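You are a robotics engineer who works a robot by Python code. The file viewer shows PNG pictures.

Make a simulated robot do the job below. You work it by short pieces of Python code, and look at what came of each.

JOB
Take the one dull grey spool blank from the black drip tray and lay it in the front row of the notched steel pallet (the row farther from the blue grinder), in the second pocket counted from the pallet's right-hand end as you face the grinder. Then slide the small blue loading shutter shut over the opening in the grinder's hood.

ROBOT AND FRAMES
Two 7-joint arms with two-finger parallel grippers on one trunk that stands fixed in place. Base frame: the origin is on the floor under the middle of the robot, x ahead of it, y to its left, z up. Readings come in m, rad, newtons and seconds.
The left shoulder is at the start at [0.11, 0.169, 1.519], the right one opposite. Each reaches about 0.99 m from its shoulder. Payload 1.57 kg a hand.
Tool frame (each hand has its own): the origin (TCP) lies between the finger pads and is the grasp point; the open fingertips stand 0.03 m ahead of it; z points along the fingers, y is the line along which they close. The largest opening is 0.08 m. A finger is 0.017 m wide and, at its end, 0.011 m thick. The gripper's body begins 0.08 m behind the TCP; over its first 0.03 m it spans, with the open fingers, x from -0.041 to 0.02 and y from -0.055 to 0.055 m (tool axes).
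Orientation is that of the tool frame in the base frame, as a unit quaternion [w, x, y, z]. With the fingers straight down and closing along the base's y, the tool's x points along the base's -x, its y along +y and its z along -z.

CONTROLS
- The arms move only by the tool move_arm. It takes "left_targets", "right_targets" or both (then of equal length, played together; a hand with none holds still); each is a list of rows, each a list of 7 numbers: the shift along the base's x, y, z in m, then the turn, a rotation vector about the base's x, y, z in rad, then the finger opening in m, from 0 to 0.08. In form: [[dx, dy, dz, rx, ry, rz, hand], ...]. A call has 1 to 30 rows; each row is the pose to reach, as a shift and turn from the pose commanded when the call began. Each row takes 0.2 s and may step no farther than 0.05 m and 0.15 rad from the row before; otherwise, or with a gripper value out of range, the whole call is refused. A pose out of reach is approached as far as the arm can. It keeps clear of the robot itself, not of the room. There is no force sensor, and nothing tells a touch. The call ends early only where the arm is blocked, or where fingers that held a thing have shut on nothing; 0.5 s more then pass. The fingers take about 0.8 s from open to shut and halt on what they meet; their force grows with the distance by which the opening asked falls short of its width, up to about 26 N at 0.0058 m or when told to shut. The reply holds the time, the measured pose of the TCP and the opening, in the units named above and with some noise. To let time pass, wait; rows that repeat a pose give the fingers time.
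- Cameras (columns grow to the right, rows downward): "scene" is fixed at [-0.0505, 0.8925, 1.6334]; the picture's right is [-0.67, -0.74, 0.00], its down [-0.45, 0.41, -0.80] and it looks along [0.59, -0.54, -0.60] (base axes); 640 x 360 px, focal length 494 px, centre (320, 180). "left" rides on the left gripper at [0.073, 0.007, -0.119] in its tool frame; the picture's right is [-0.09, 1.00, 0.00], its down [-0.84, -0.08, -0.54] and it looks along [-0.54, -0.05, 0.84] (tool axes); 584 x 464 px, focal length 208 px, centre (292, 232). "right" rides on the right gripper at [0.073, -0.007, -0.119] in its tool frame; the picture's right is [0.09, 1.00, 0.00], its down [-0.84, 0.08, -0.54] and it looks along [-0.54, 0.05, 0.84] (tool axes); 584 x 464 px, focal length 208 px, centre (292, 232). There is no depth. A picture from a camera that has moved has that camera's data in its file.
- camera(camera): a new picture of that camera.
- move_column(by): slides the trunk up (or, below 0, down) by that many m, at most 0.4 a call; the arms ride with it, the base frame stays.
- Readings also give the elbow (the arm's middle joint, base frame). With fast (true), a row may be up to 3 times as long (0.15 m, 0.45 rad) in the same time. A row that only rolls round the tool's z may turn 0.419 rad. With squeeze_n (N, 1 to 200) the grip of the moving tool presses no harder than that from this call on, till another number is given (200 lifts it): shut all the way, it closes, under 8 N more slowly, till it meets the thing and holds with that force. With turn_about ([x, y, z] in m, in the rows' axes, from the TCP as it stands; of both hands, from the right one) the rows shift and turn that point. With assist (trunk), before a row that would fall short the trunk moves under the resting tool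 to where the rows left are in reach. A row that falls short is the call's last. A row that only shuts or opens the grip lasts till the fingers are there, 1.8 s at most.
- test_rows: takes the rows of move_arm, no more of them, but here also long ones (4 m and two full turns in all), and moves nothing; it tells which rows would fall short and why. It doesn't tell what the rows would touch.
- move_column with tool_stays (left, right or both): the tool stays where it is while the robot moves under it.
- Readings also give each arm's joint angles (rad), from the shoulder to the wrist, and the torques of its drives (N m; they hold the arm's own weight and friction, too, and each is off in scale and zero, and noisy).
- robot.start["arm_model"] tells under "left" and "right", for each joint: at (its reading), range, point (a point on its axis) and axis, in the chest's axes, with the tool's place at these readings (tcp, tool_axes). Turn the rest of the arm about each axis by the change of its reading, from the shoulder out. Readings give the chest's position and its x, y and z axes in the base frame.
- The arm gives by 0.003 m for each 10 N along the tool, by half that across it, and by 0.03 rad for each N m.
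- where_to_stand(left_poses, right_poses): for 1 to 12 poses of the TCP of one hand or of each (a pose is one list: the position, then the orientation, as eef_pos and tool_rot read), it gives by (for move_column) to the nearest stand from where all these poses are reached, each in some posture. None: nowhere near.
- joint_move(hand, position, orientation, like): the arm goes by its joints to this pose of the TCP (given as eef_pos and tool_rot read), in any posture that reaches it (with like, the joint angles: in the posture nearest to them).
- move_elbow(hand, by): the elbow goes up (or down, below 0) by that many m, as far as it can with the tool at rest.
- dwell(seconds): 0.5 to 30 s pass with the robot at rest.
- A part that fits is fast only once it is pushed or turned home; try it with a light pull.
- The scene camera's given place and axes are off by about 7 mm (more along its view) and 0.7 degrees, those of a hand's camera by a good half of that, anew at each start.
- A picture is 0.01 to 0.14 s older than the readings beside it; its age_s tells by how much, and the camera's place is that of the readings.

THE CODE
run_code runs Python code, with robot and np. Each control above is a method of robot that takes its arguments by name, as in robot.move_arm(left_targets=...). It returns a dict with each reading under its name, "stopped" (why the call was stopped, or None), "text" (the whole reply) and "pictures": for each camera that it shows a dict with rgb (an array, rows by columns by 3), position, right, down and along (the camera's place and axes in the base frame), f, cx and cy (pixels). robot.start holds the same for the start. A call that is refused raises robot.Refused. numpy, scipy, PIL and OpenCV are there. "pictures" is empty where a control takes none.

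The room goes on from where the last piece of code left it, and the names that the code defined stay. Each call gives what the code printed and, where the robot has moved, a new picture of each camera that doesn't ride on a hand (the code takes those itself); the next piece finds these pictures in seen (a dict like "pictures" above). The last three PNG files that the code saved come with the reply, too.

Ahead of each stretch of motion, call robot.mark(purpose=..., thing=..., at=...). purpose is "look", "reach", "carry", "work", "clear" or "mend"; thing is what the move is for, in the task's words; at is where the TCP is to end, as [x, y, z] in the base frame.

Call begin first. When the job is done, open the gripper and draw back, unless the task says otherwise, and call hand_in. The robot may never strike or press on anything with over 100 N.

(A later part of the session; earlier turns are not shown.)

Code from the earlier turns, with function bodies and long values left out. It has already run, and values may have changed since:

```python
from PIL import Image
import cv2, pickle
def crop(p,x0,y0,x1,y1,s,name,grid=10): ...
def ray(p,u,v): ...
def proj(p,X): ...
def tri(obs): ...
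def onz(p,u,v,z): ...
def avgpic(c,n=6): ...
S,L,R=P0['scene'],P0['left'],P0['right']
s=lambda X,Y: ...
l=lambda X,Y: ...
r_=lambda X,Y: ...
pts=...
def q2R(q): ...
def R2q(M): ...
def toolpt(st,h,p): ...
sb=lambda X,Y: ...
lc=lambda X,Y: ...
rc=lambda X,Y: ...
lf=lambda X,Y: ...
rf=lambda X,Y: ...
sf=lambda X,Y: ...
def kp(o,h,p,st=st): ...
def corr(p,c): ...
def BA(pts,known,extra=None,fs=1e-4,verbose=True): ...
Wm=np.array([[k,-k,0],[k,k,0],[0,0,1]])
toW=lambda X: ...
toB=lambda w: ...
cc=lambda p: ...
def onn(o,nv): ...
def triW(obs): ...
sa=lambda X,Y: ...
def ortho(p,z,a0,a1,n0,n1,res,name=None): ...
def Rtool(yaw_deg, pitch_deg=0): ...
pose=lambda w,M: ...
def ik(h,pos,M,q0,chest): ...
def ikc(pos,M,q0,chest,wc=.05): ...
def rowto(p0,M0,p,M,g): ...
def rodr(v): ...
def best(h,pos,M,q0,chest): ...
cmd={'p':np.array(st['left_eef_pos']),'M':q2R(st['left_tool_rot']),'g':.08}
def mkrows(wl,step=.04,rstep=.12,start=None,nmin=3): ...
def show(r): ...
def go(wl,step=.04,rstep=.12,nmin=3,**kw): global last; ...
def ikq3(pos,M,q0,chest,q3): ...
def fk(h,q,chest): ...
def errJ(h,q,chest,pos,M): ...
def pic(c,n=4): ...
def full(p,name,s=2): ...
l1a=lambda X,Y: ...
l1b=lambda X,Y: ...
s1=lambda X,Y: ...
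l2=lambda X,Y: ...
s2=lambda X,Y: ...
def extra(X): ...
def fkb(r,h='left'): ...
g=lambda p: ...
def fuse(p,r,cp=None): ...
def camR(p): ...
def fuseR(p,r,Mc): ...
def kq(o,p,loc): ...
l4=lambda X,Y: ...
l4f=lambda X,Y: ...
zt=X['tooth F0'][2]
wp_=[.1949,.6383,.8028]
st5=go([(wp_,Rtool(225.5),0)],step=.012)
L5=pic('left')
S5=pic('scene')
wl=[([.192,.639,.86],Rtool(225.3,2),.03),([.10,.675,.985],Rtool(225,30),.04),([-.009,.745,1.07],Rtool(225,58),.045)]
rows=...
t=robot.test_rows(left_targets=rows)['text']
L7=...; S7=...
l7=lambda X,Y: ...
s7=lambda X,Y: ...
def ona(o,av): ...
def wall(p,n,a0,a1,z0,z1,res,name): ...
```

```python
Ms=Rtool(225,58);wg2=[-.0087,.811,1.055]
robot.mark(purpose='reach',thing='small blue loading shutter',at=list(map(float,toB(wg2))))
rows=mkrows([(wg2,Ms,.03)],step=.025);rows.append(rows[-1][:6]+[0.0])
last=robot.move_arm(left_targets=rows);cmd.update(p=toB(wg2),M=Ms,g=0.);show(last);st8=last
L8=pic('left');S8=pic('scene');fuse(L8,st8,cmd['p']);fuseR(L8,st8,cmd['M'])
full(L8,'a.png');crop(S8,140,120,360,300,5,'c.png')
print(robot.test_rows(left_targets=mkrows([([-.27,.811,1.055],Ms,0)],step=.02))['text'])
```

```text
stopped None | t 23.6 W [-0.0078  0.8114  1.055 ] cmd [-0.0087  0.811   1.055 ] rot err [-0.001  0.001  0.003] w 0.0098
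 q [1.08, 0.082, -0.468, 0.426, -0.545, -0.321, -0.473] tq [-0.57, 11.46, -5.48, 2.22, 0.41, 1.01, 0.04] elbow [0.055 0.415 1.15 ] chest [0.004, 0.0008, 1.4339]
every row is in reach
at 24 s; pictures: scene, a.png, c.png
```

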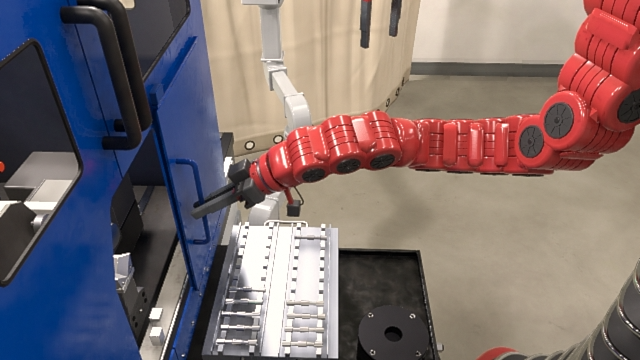

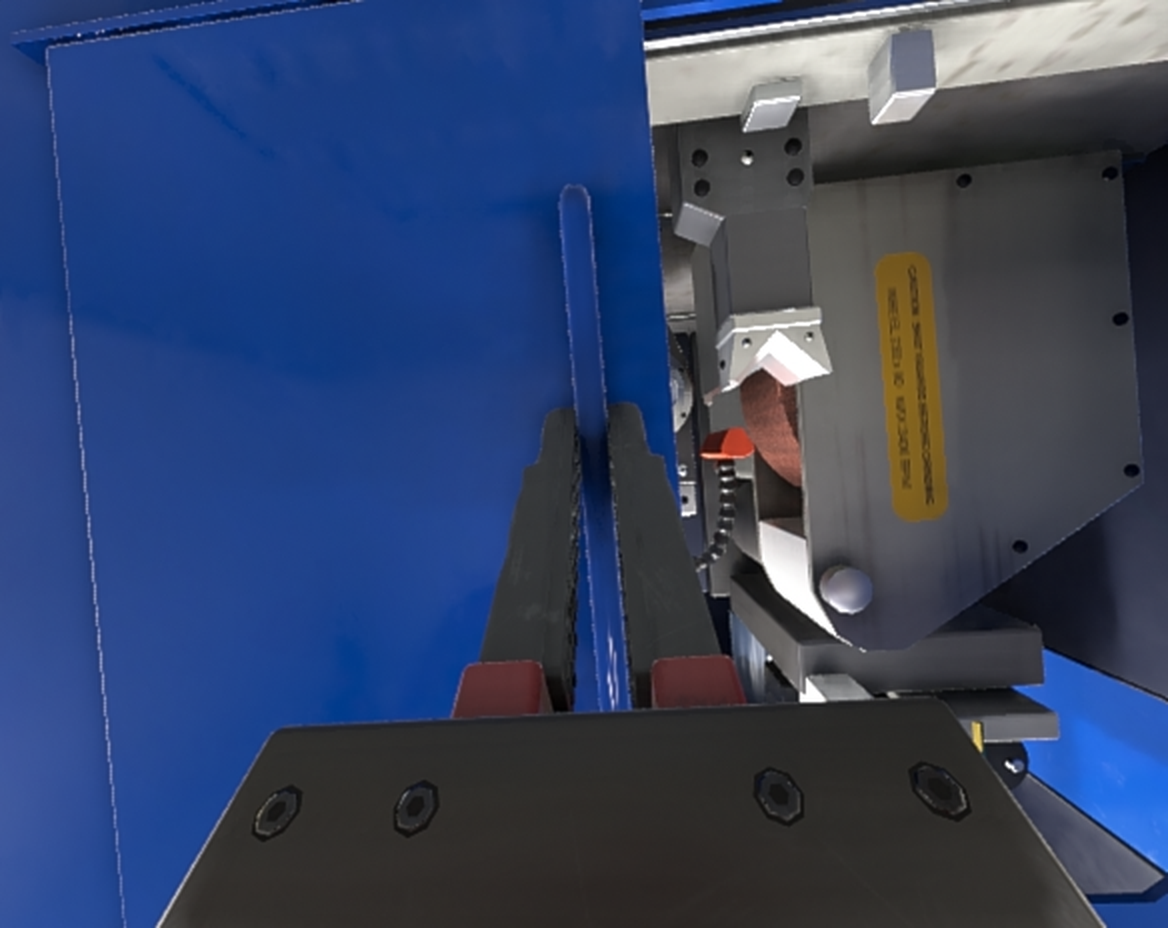

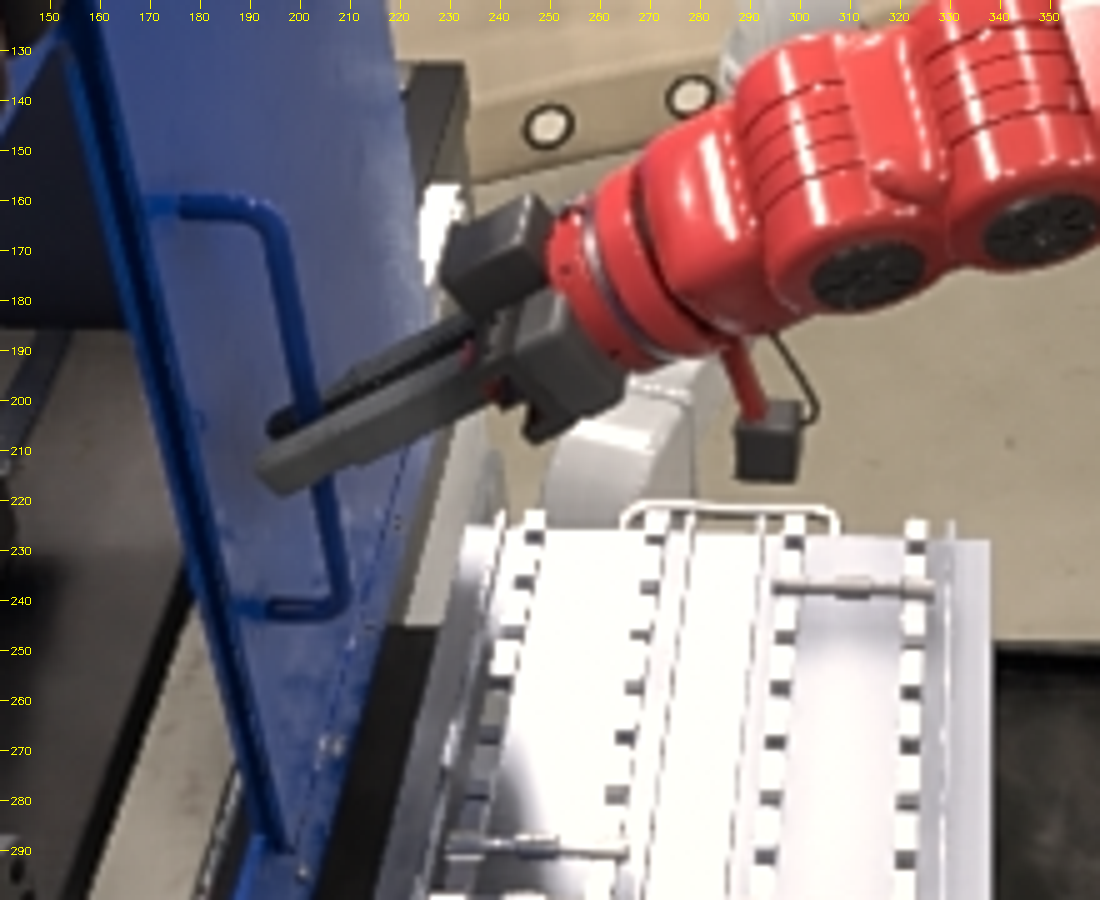

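```python
robot.mark(purpose='work',thing='small blue loading shutter',at=list(map(float,toB([-.254,.811,1.055]))))
st9=go([([-.241,.811,1.055],Ms,0)],step=.018)
L9=pic('left');S9=pic('scene');R9=pic('right');fuse(L9,st9);fuseR(L9,st9,q2R(st9['left_tool_rot']))
full(L9,'a.png');full(R9,'b.png');wall(L9,.86,-.48,.06,.85,1.22,.0005,'c.png')
```

```text
stopped None | t 27.1 W [-0.2384  0.8106  1.0551] cmd [-0.241  0.811  1.055] rot err [-0.002  0.002 -0.   ] w 0.0097
 q [1.585, 0.143, -0.316, 0.38, 0.068, -0.401, -0.761] tq [1.31, 14.25, -2.86, 4.42, 0.16, 2.36, 0.22] elbow [-0.123  0.449  1.137] chest [0.0038, 0.0012, 1.4335]
at 27 s; pictures: scene, a.png, b.png, c.png
```

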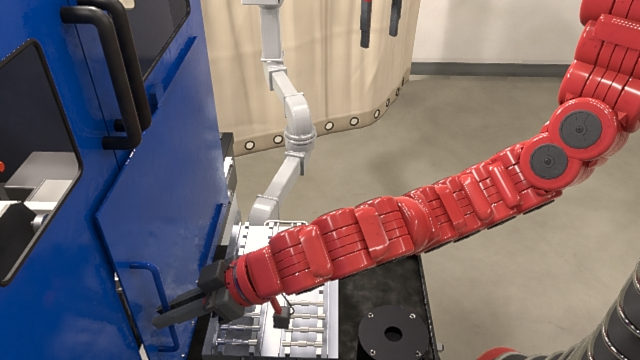

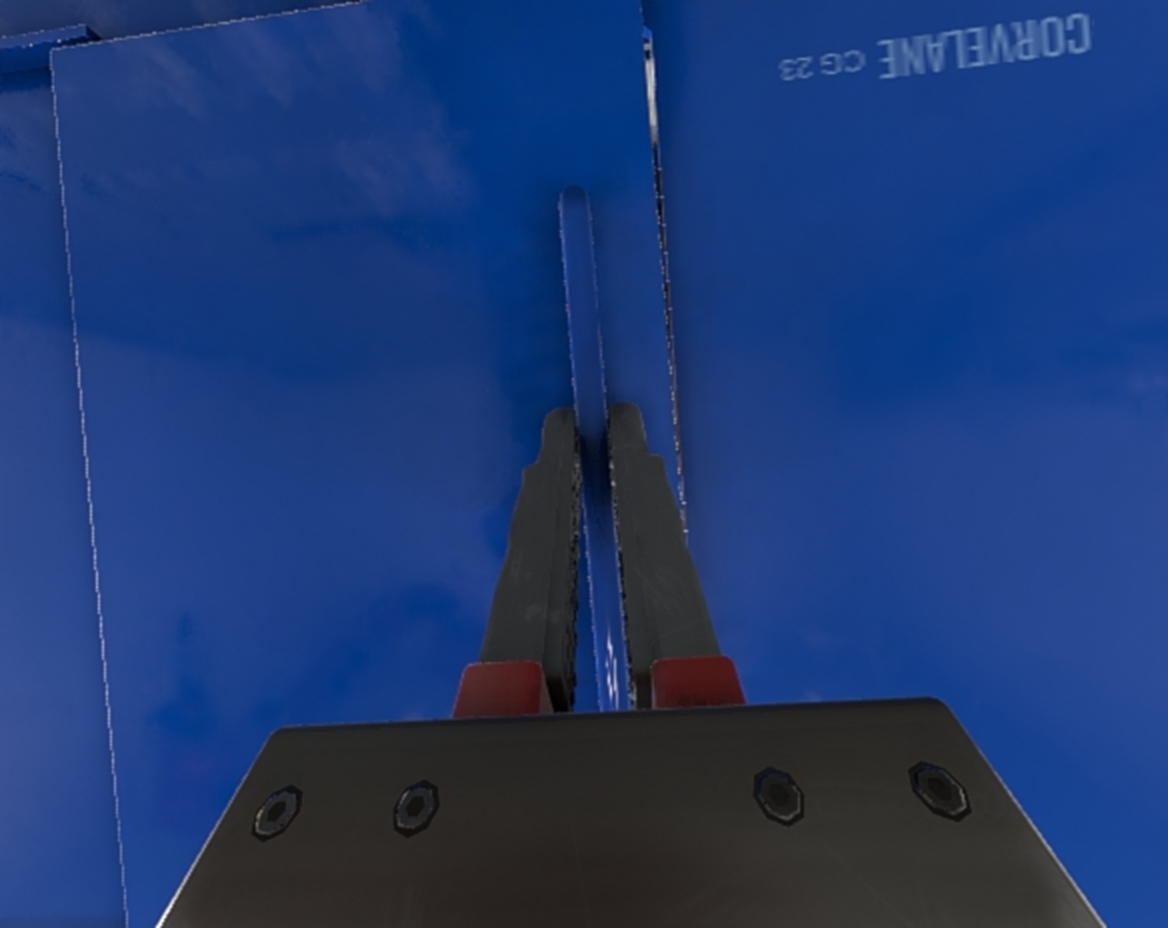

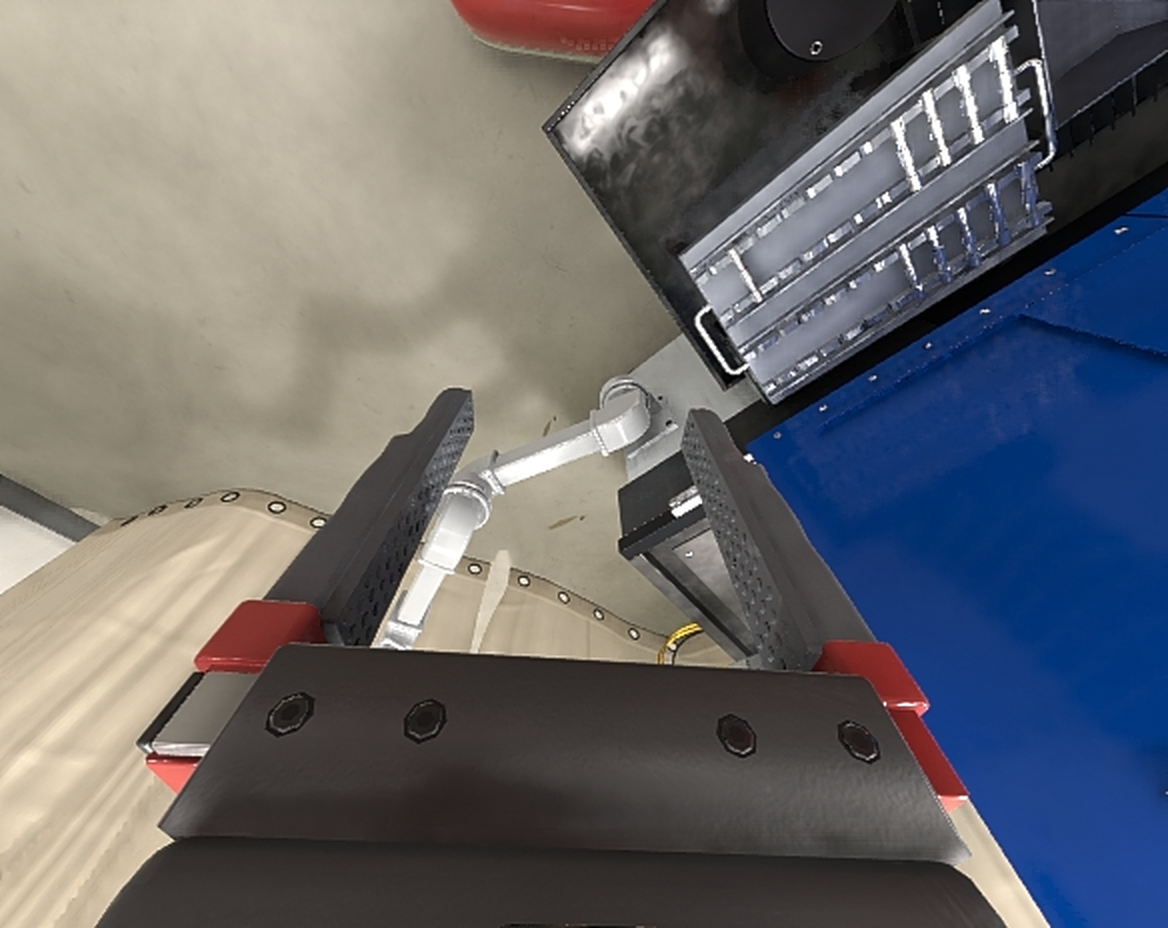

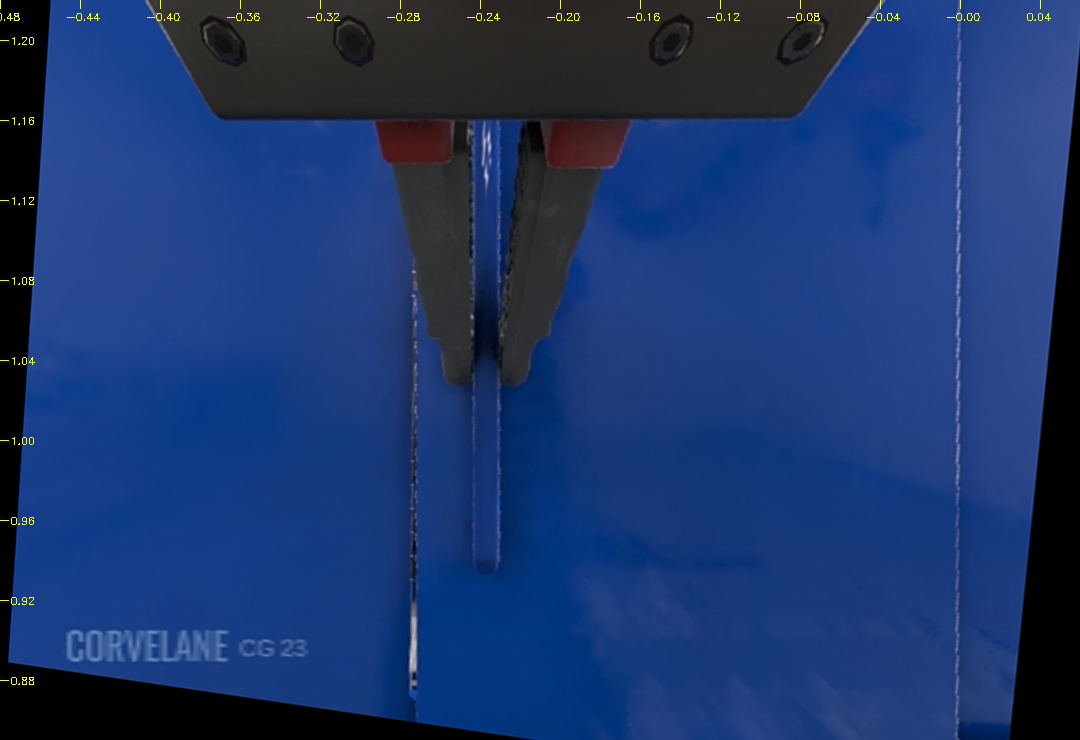

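```python
a_=-.241
for d in(.009,.005,.005):
    a_-=d
    r=go([([a_,.811,1.055],Ms,0)],step=.01,nmin=2)
    if r['stopped'] or r['left_joint torques'][0]>5 or toW(r['left_eef_pos'])[0]-a_>.0045: break
st10=r
L10=pic('left');S10=pic('scene');fuse(L10,st10);fuseR(L10,st10,q2R(st10['left_tool_rot']))
full(L10,'a.png');wall(L10,.86,-.48,.06,.85,1.22,.0005,'c.png');print(toW(L9['tcp']),toW(L10['tcp']))
```

```text
stopped None | t 28.2 W [-0.2488  0.8113  1.0553] cmd [-0.25   0.811  1.055] rot err [-0.002  0.002 -0.   ] w 0.0097
 q [1.606, 0.148, -0.309, 0.375, 0.089, -0.401, -0.766] tq [1.87, 17.13, -3.32, 7.06, 0.38, 2.59, 0.16] elbow [-0.131  0.449  1.139] chest [0.0041, 0.0031, 1.4329]
stopped None | t 28.8 W [-0.2539  0.811   1.0548] cmd [-0.255  0.811  1.055] rot err [-0.002  0.002 -0.   ] w 0.0097
 q [1.614, 0.152, -0.307, 0.372, 0.099, -0.401, -0.77] tq [2.69, 19.99, -2.52, 8.97, 0.42, 3.98, 0.07] elbow [-0.135  0.449  1.14 ] chest [0.004, 0.0031, 1.4329]
stopped None | t 29.6 W [-0.254   0.8111  1.0548] cmd [-0.26   0.811  1.055] rot err [-0.004  0.001 -0.004] w 0.0094
 q [1.621, 0.154, -0.304, 0.37, 0.112, -0.401, -0.773] tq [7.37, 27.94, 2.26, 18.6, -0.73, 8.86, 0.2] elbow [-0.141  0.446  1.138] chest [0.0063, 0.0007, 1.434]
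[-0.23852456  0.81043466  1.05366441] [-0.25393795  0.81113315  1.05483975]
at 30 s; pictures: scene, a.png, c.png
```

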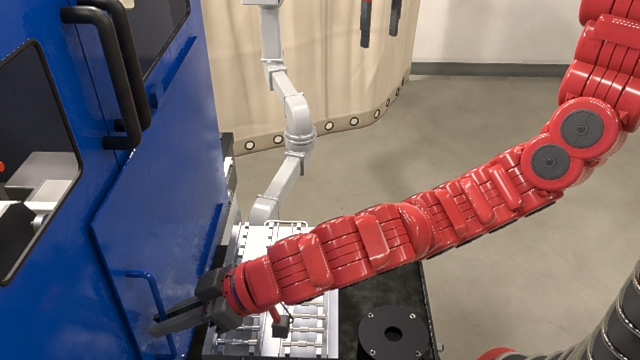

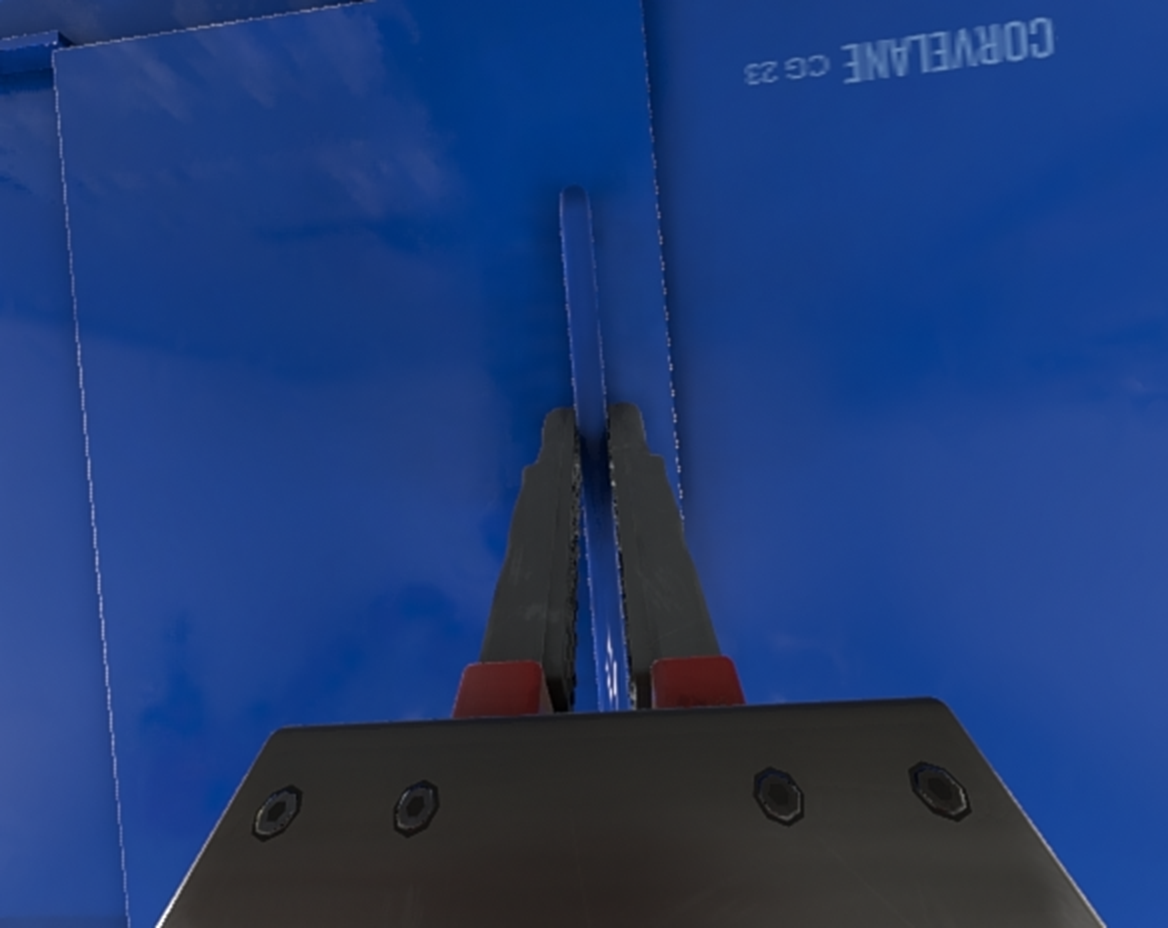

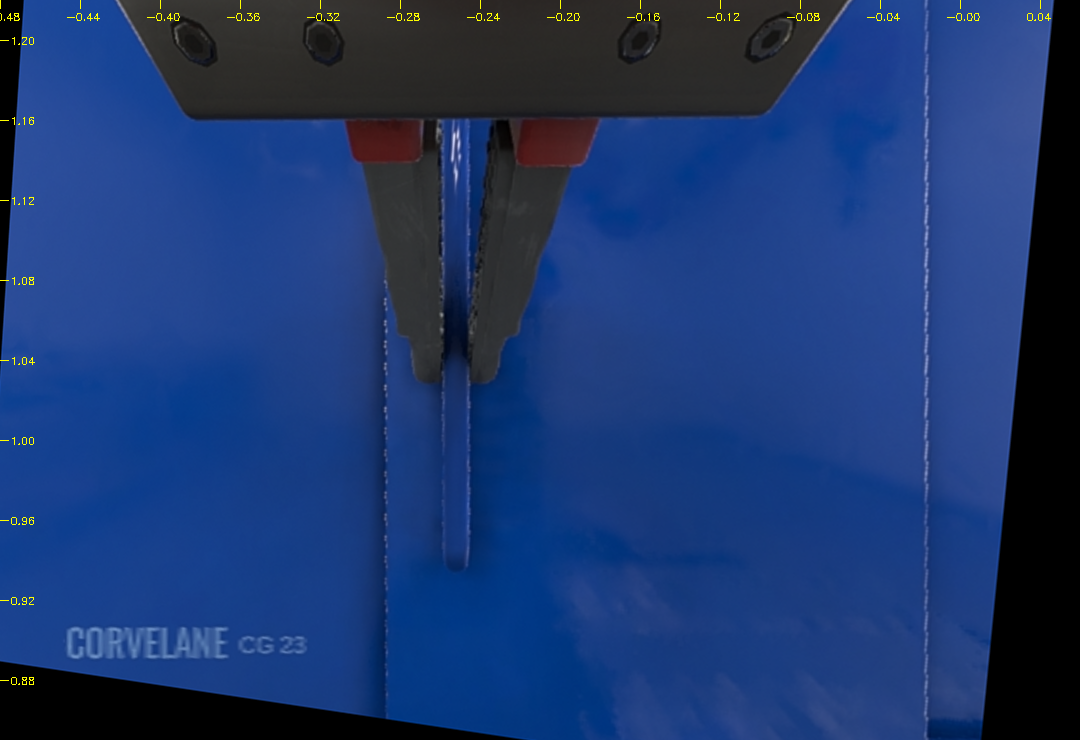

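```python
we=[-.255,.70,1.085]
print(robot.test_rows(left_targets=mkrows([(we,Ms,.06)],step=.03))['text'])
robot.mark(purpose='clear',thing='small blue loading shutter',at=list(map(float,toB(we))))
pn=toB([-.256,.811,1.055])
last=robot.move_arm(left_targets=[rowto(cmd['p'],cmd['M'],pn,Ms,.045)]*3);cmd.update(p=pn,g=.045);show(last)
if last['left_width']>.03:
    st11=go([(we,Ms,.06)],step=.03)
    L11=pic('left');S11=pic('scene');R11=pic('right');fuse(L11,st11,cmd['p']);fuseR(L11,st11,cmd['M'])
    full(L11,'a.png');wall(L11,.85,-.48,.06,.8,1.26,.0005,'c.png')
    Image.fromarray(np.vstack([ortho(R,.778,-.16,.34,.54,.88,.0007),ortho(R11,.778,-.16,.34,.54,.88,.0007)])).save('b.png')
```

```text
every row is in reach
stopped None | t 30.9 W [-0.2572  0.812   1.054 ] cmd [-0.256  0.811  1.055] rot err [-0.     0.002  0.001] w 0.0449
 q [1.618, 0.154, -0.304, 0.37, 0.108, -0.401, -0.771] tq [-0.73, 12.74, -5.83, 2.28, 0.91, 0.65, 0.12] elbow [-0.141  0.446  1.138] chest [0.0041, 0.003, 1.4329]
stopped None | t 32.7 W [-0.2549  0.7008  1.0851] cmd [-0.255  0.7    1.085] rot err [0.003 0.003 0.003] w 0.0598
 q [1.581, 0.058, -0.312, 0.543, 0.126, -0.548, -0.86] tq [0.16, 11.2, -3.77, 1.97, 1.29, 0.61, 0.11] elbow [-0.109  0.394  1.126] chest [0.0039, 0.0012, 1.4337]
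at 33 s; pictures: scene, a.png, c.png, b.png
```

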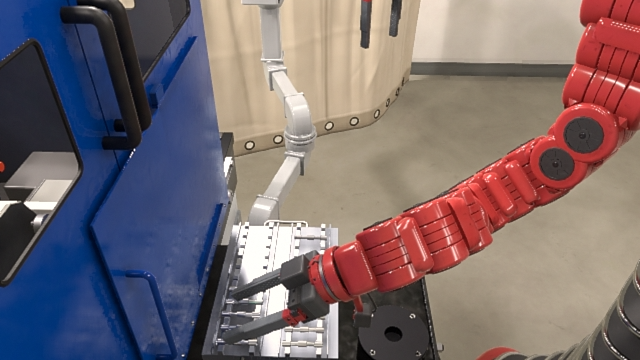

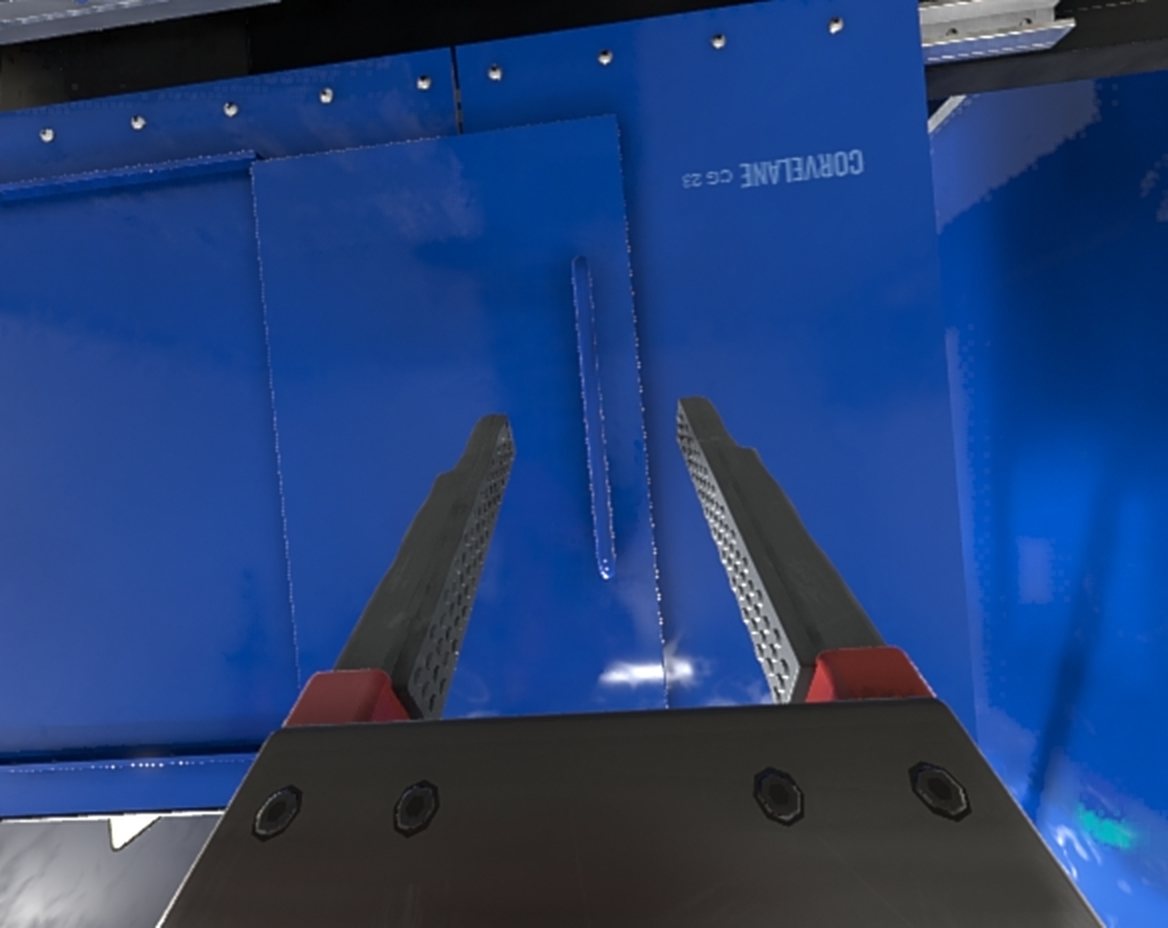

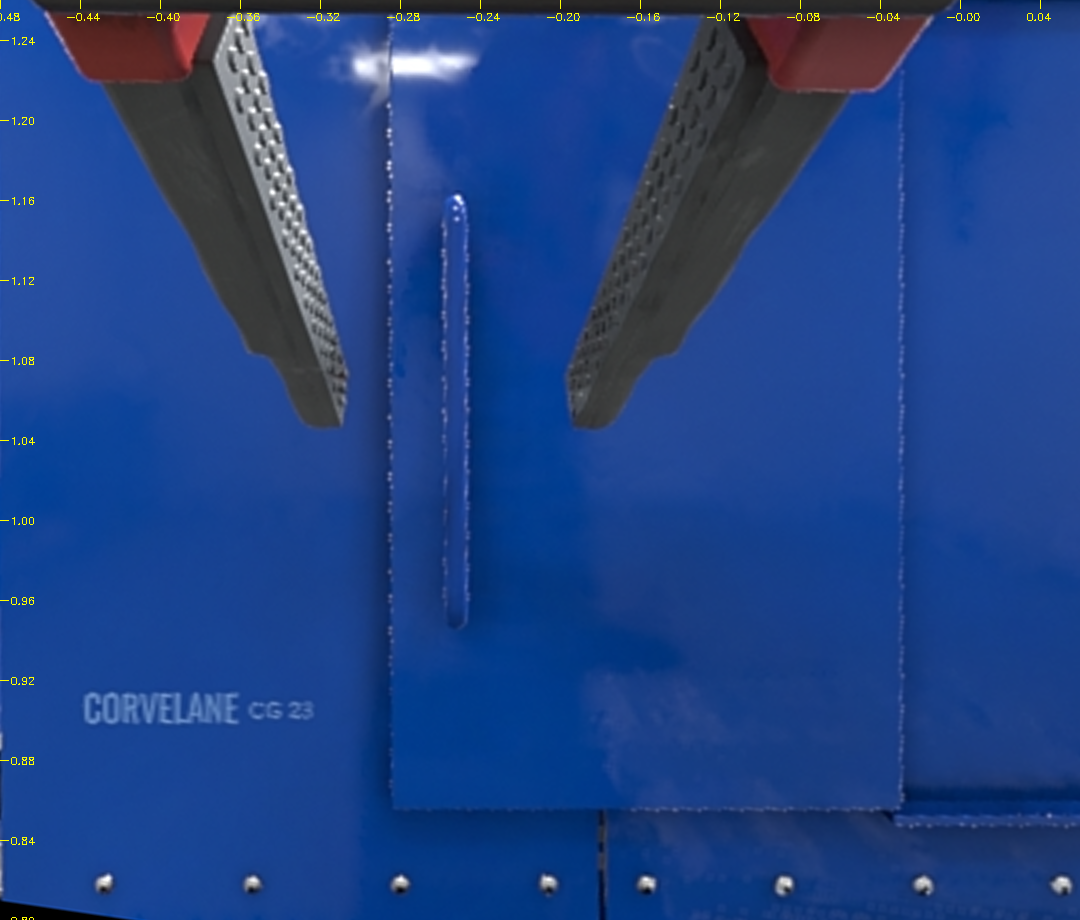

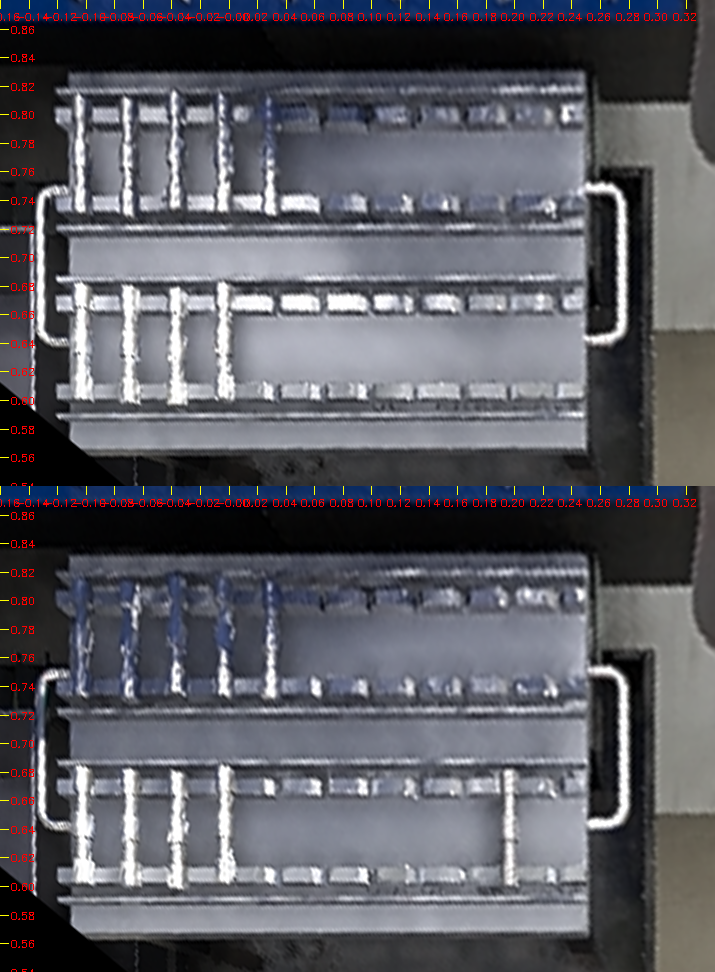

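Request:
hand_in()

```text
Handed in.
```

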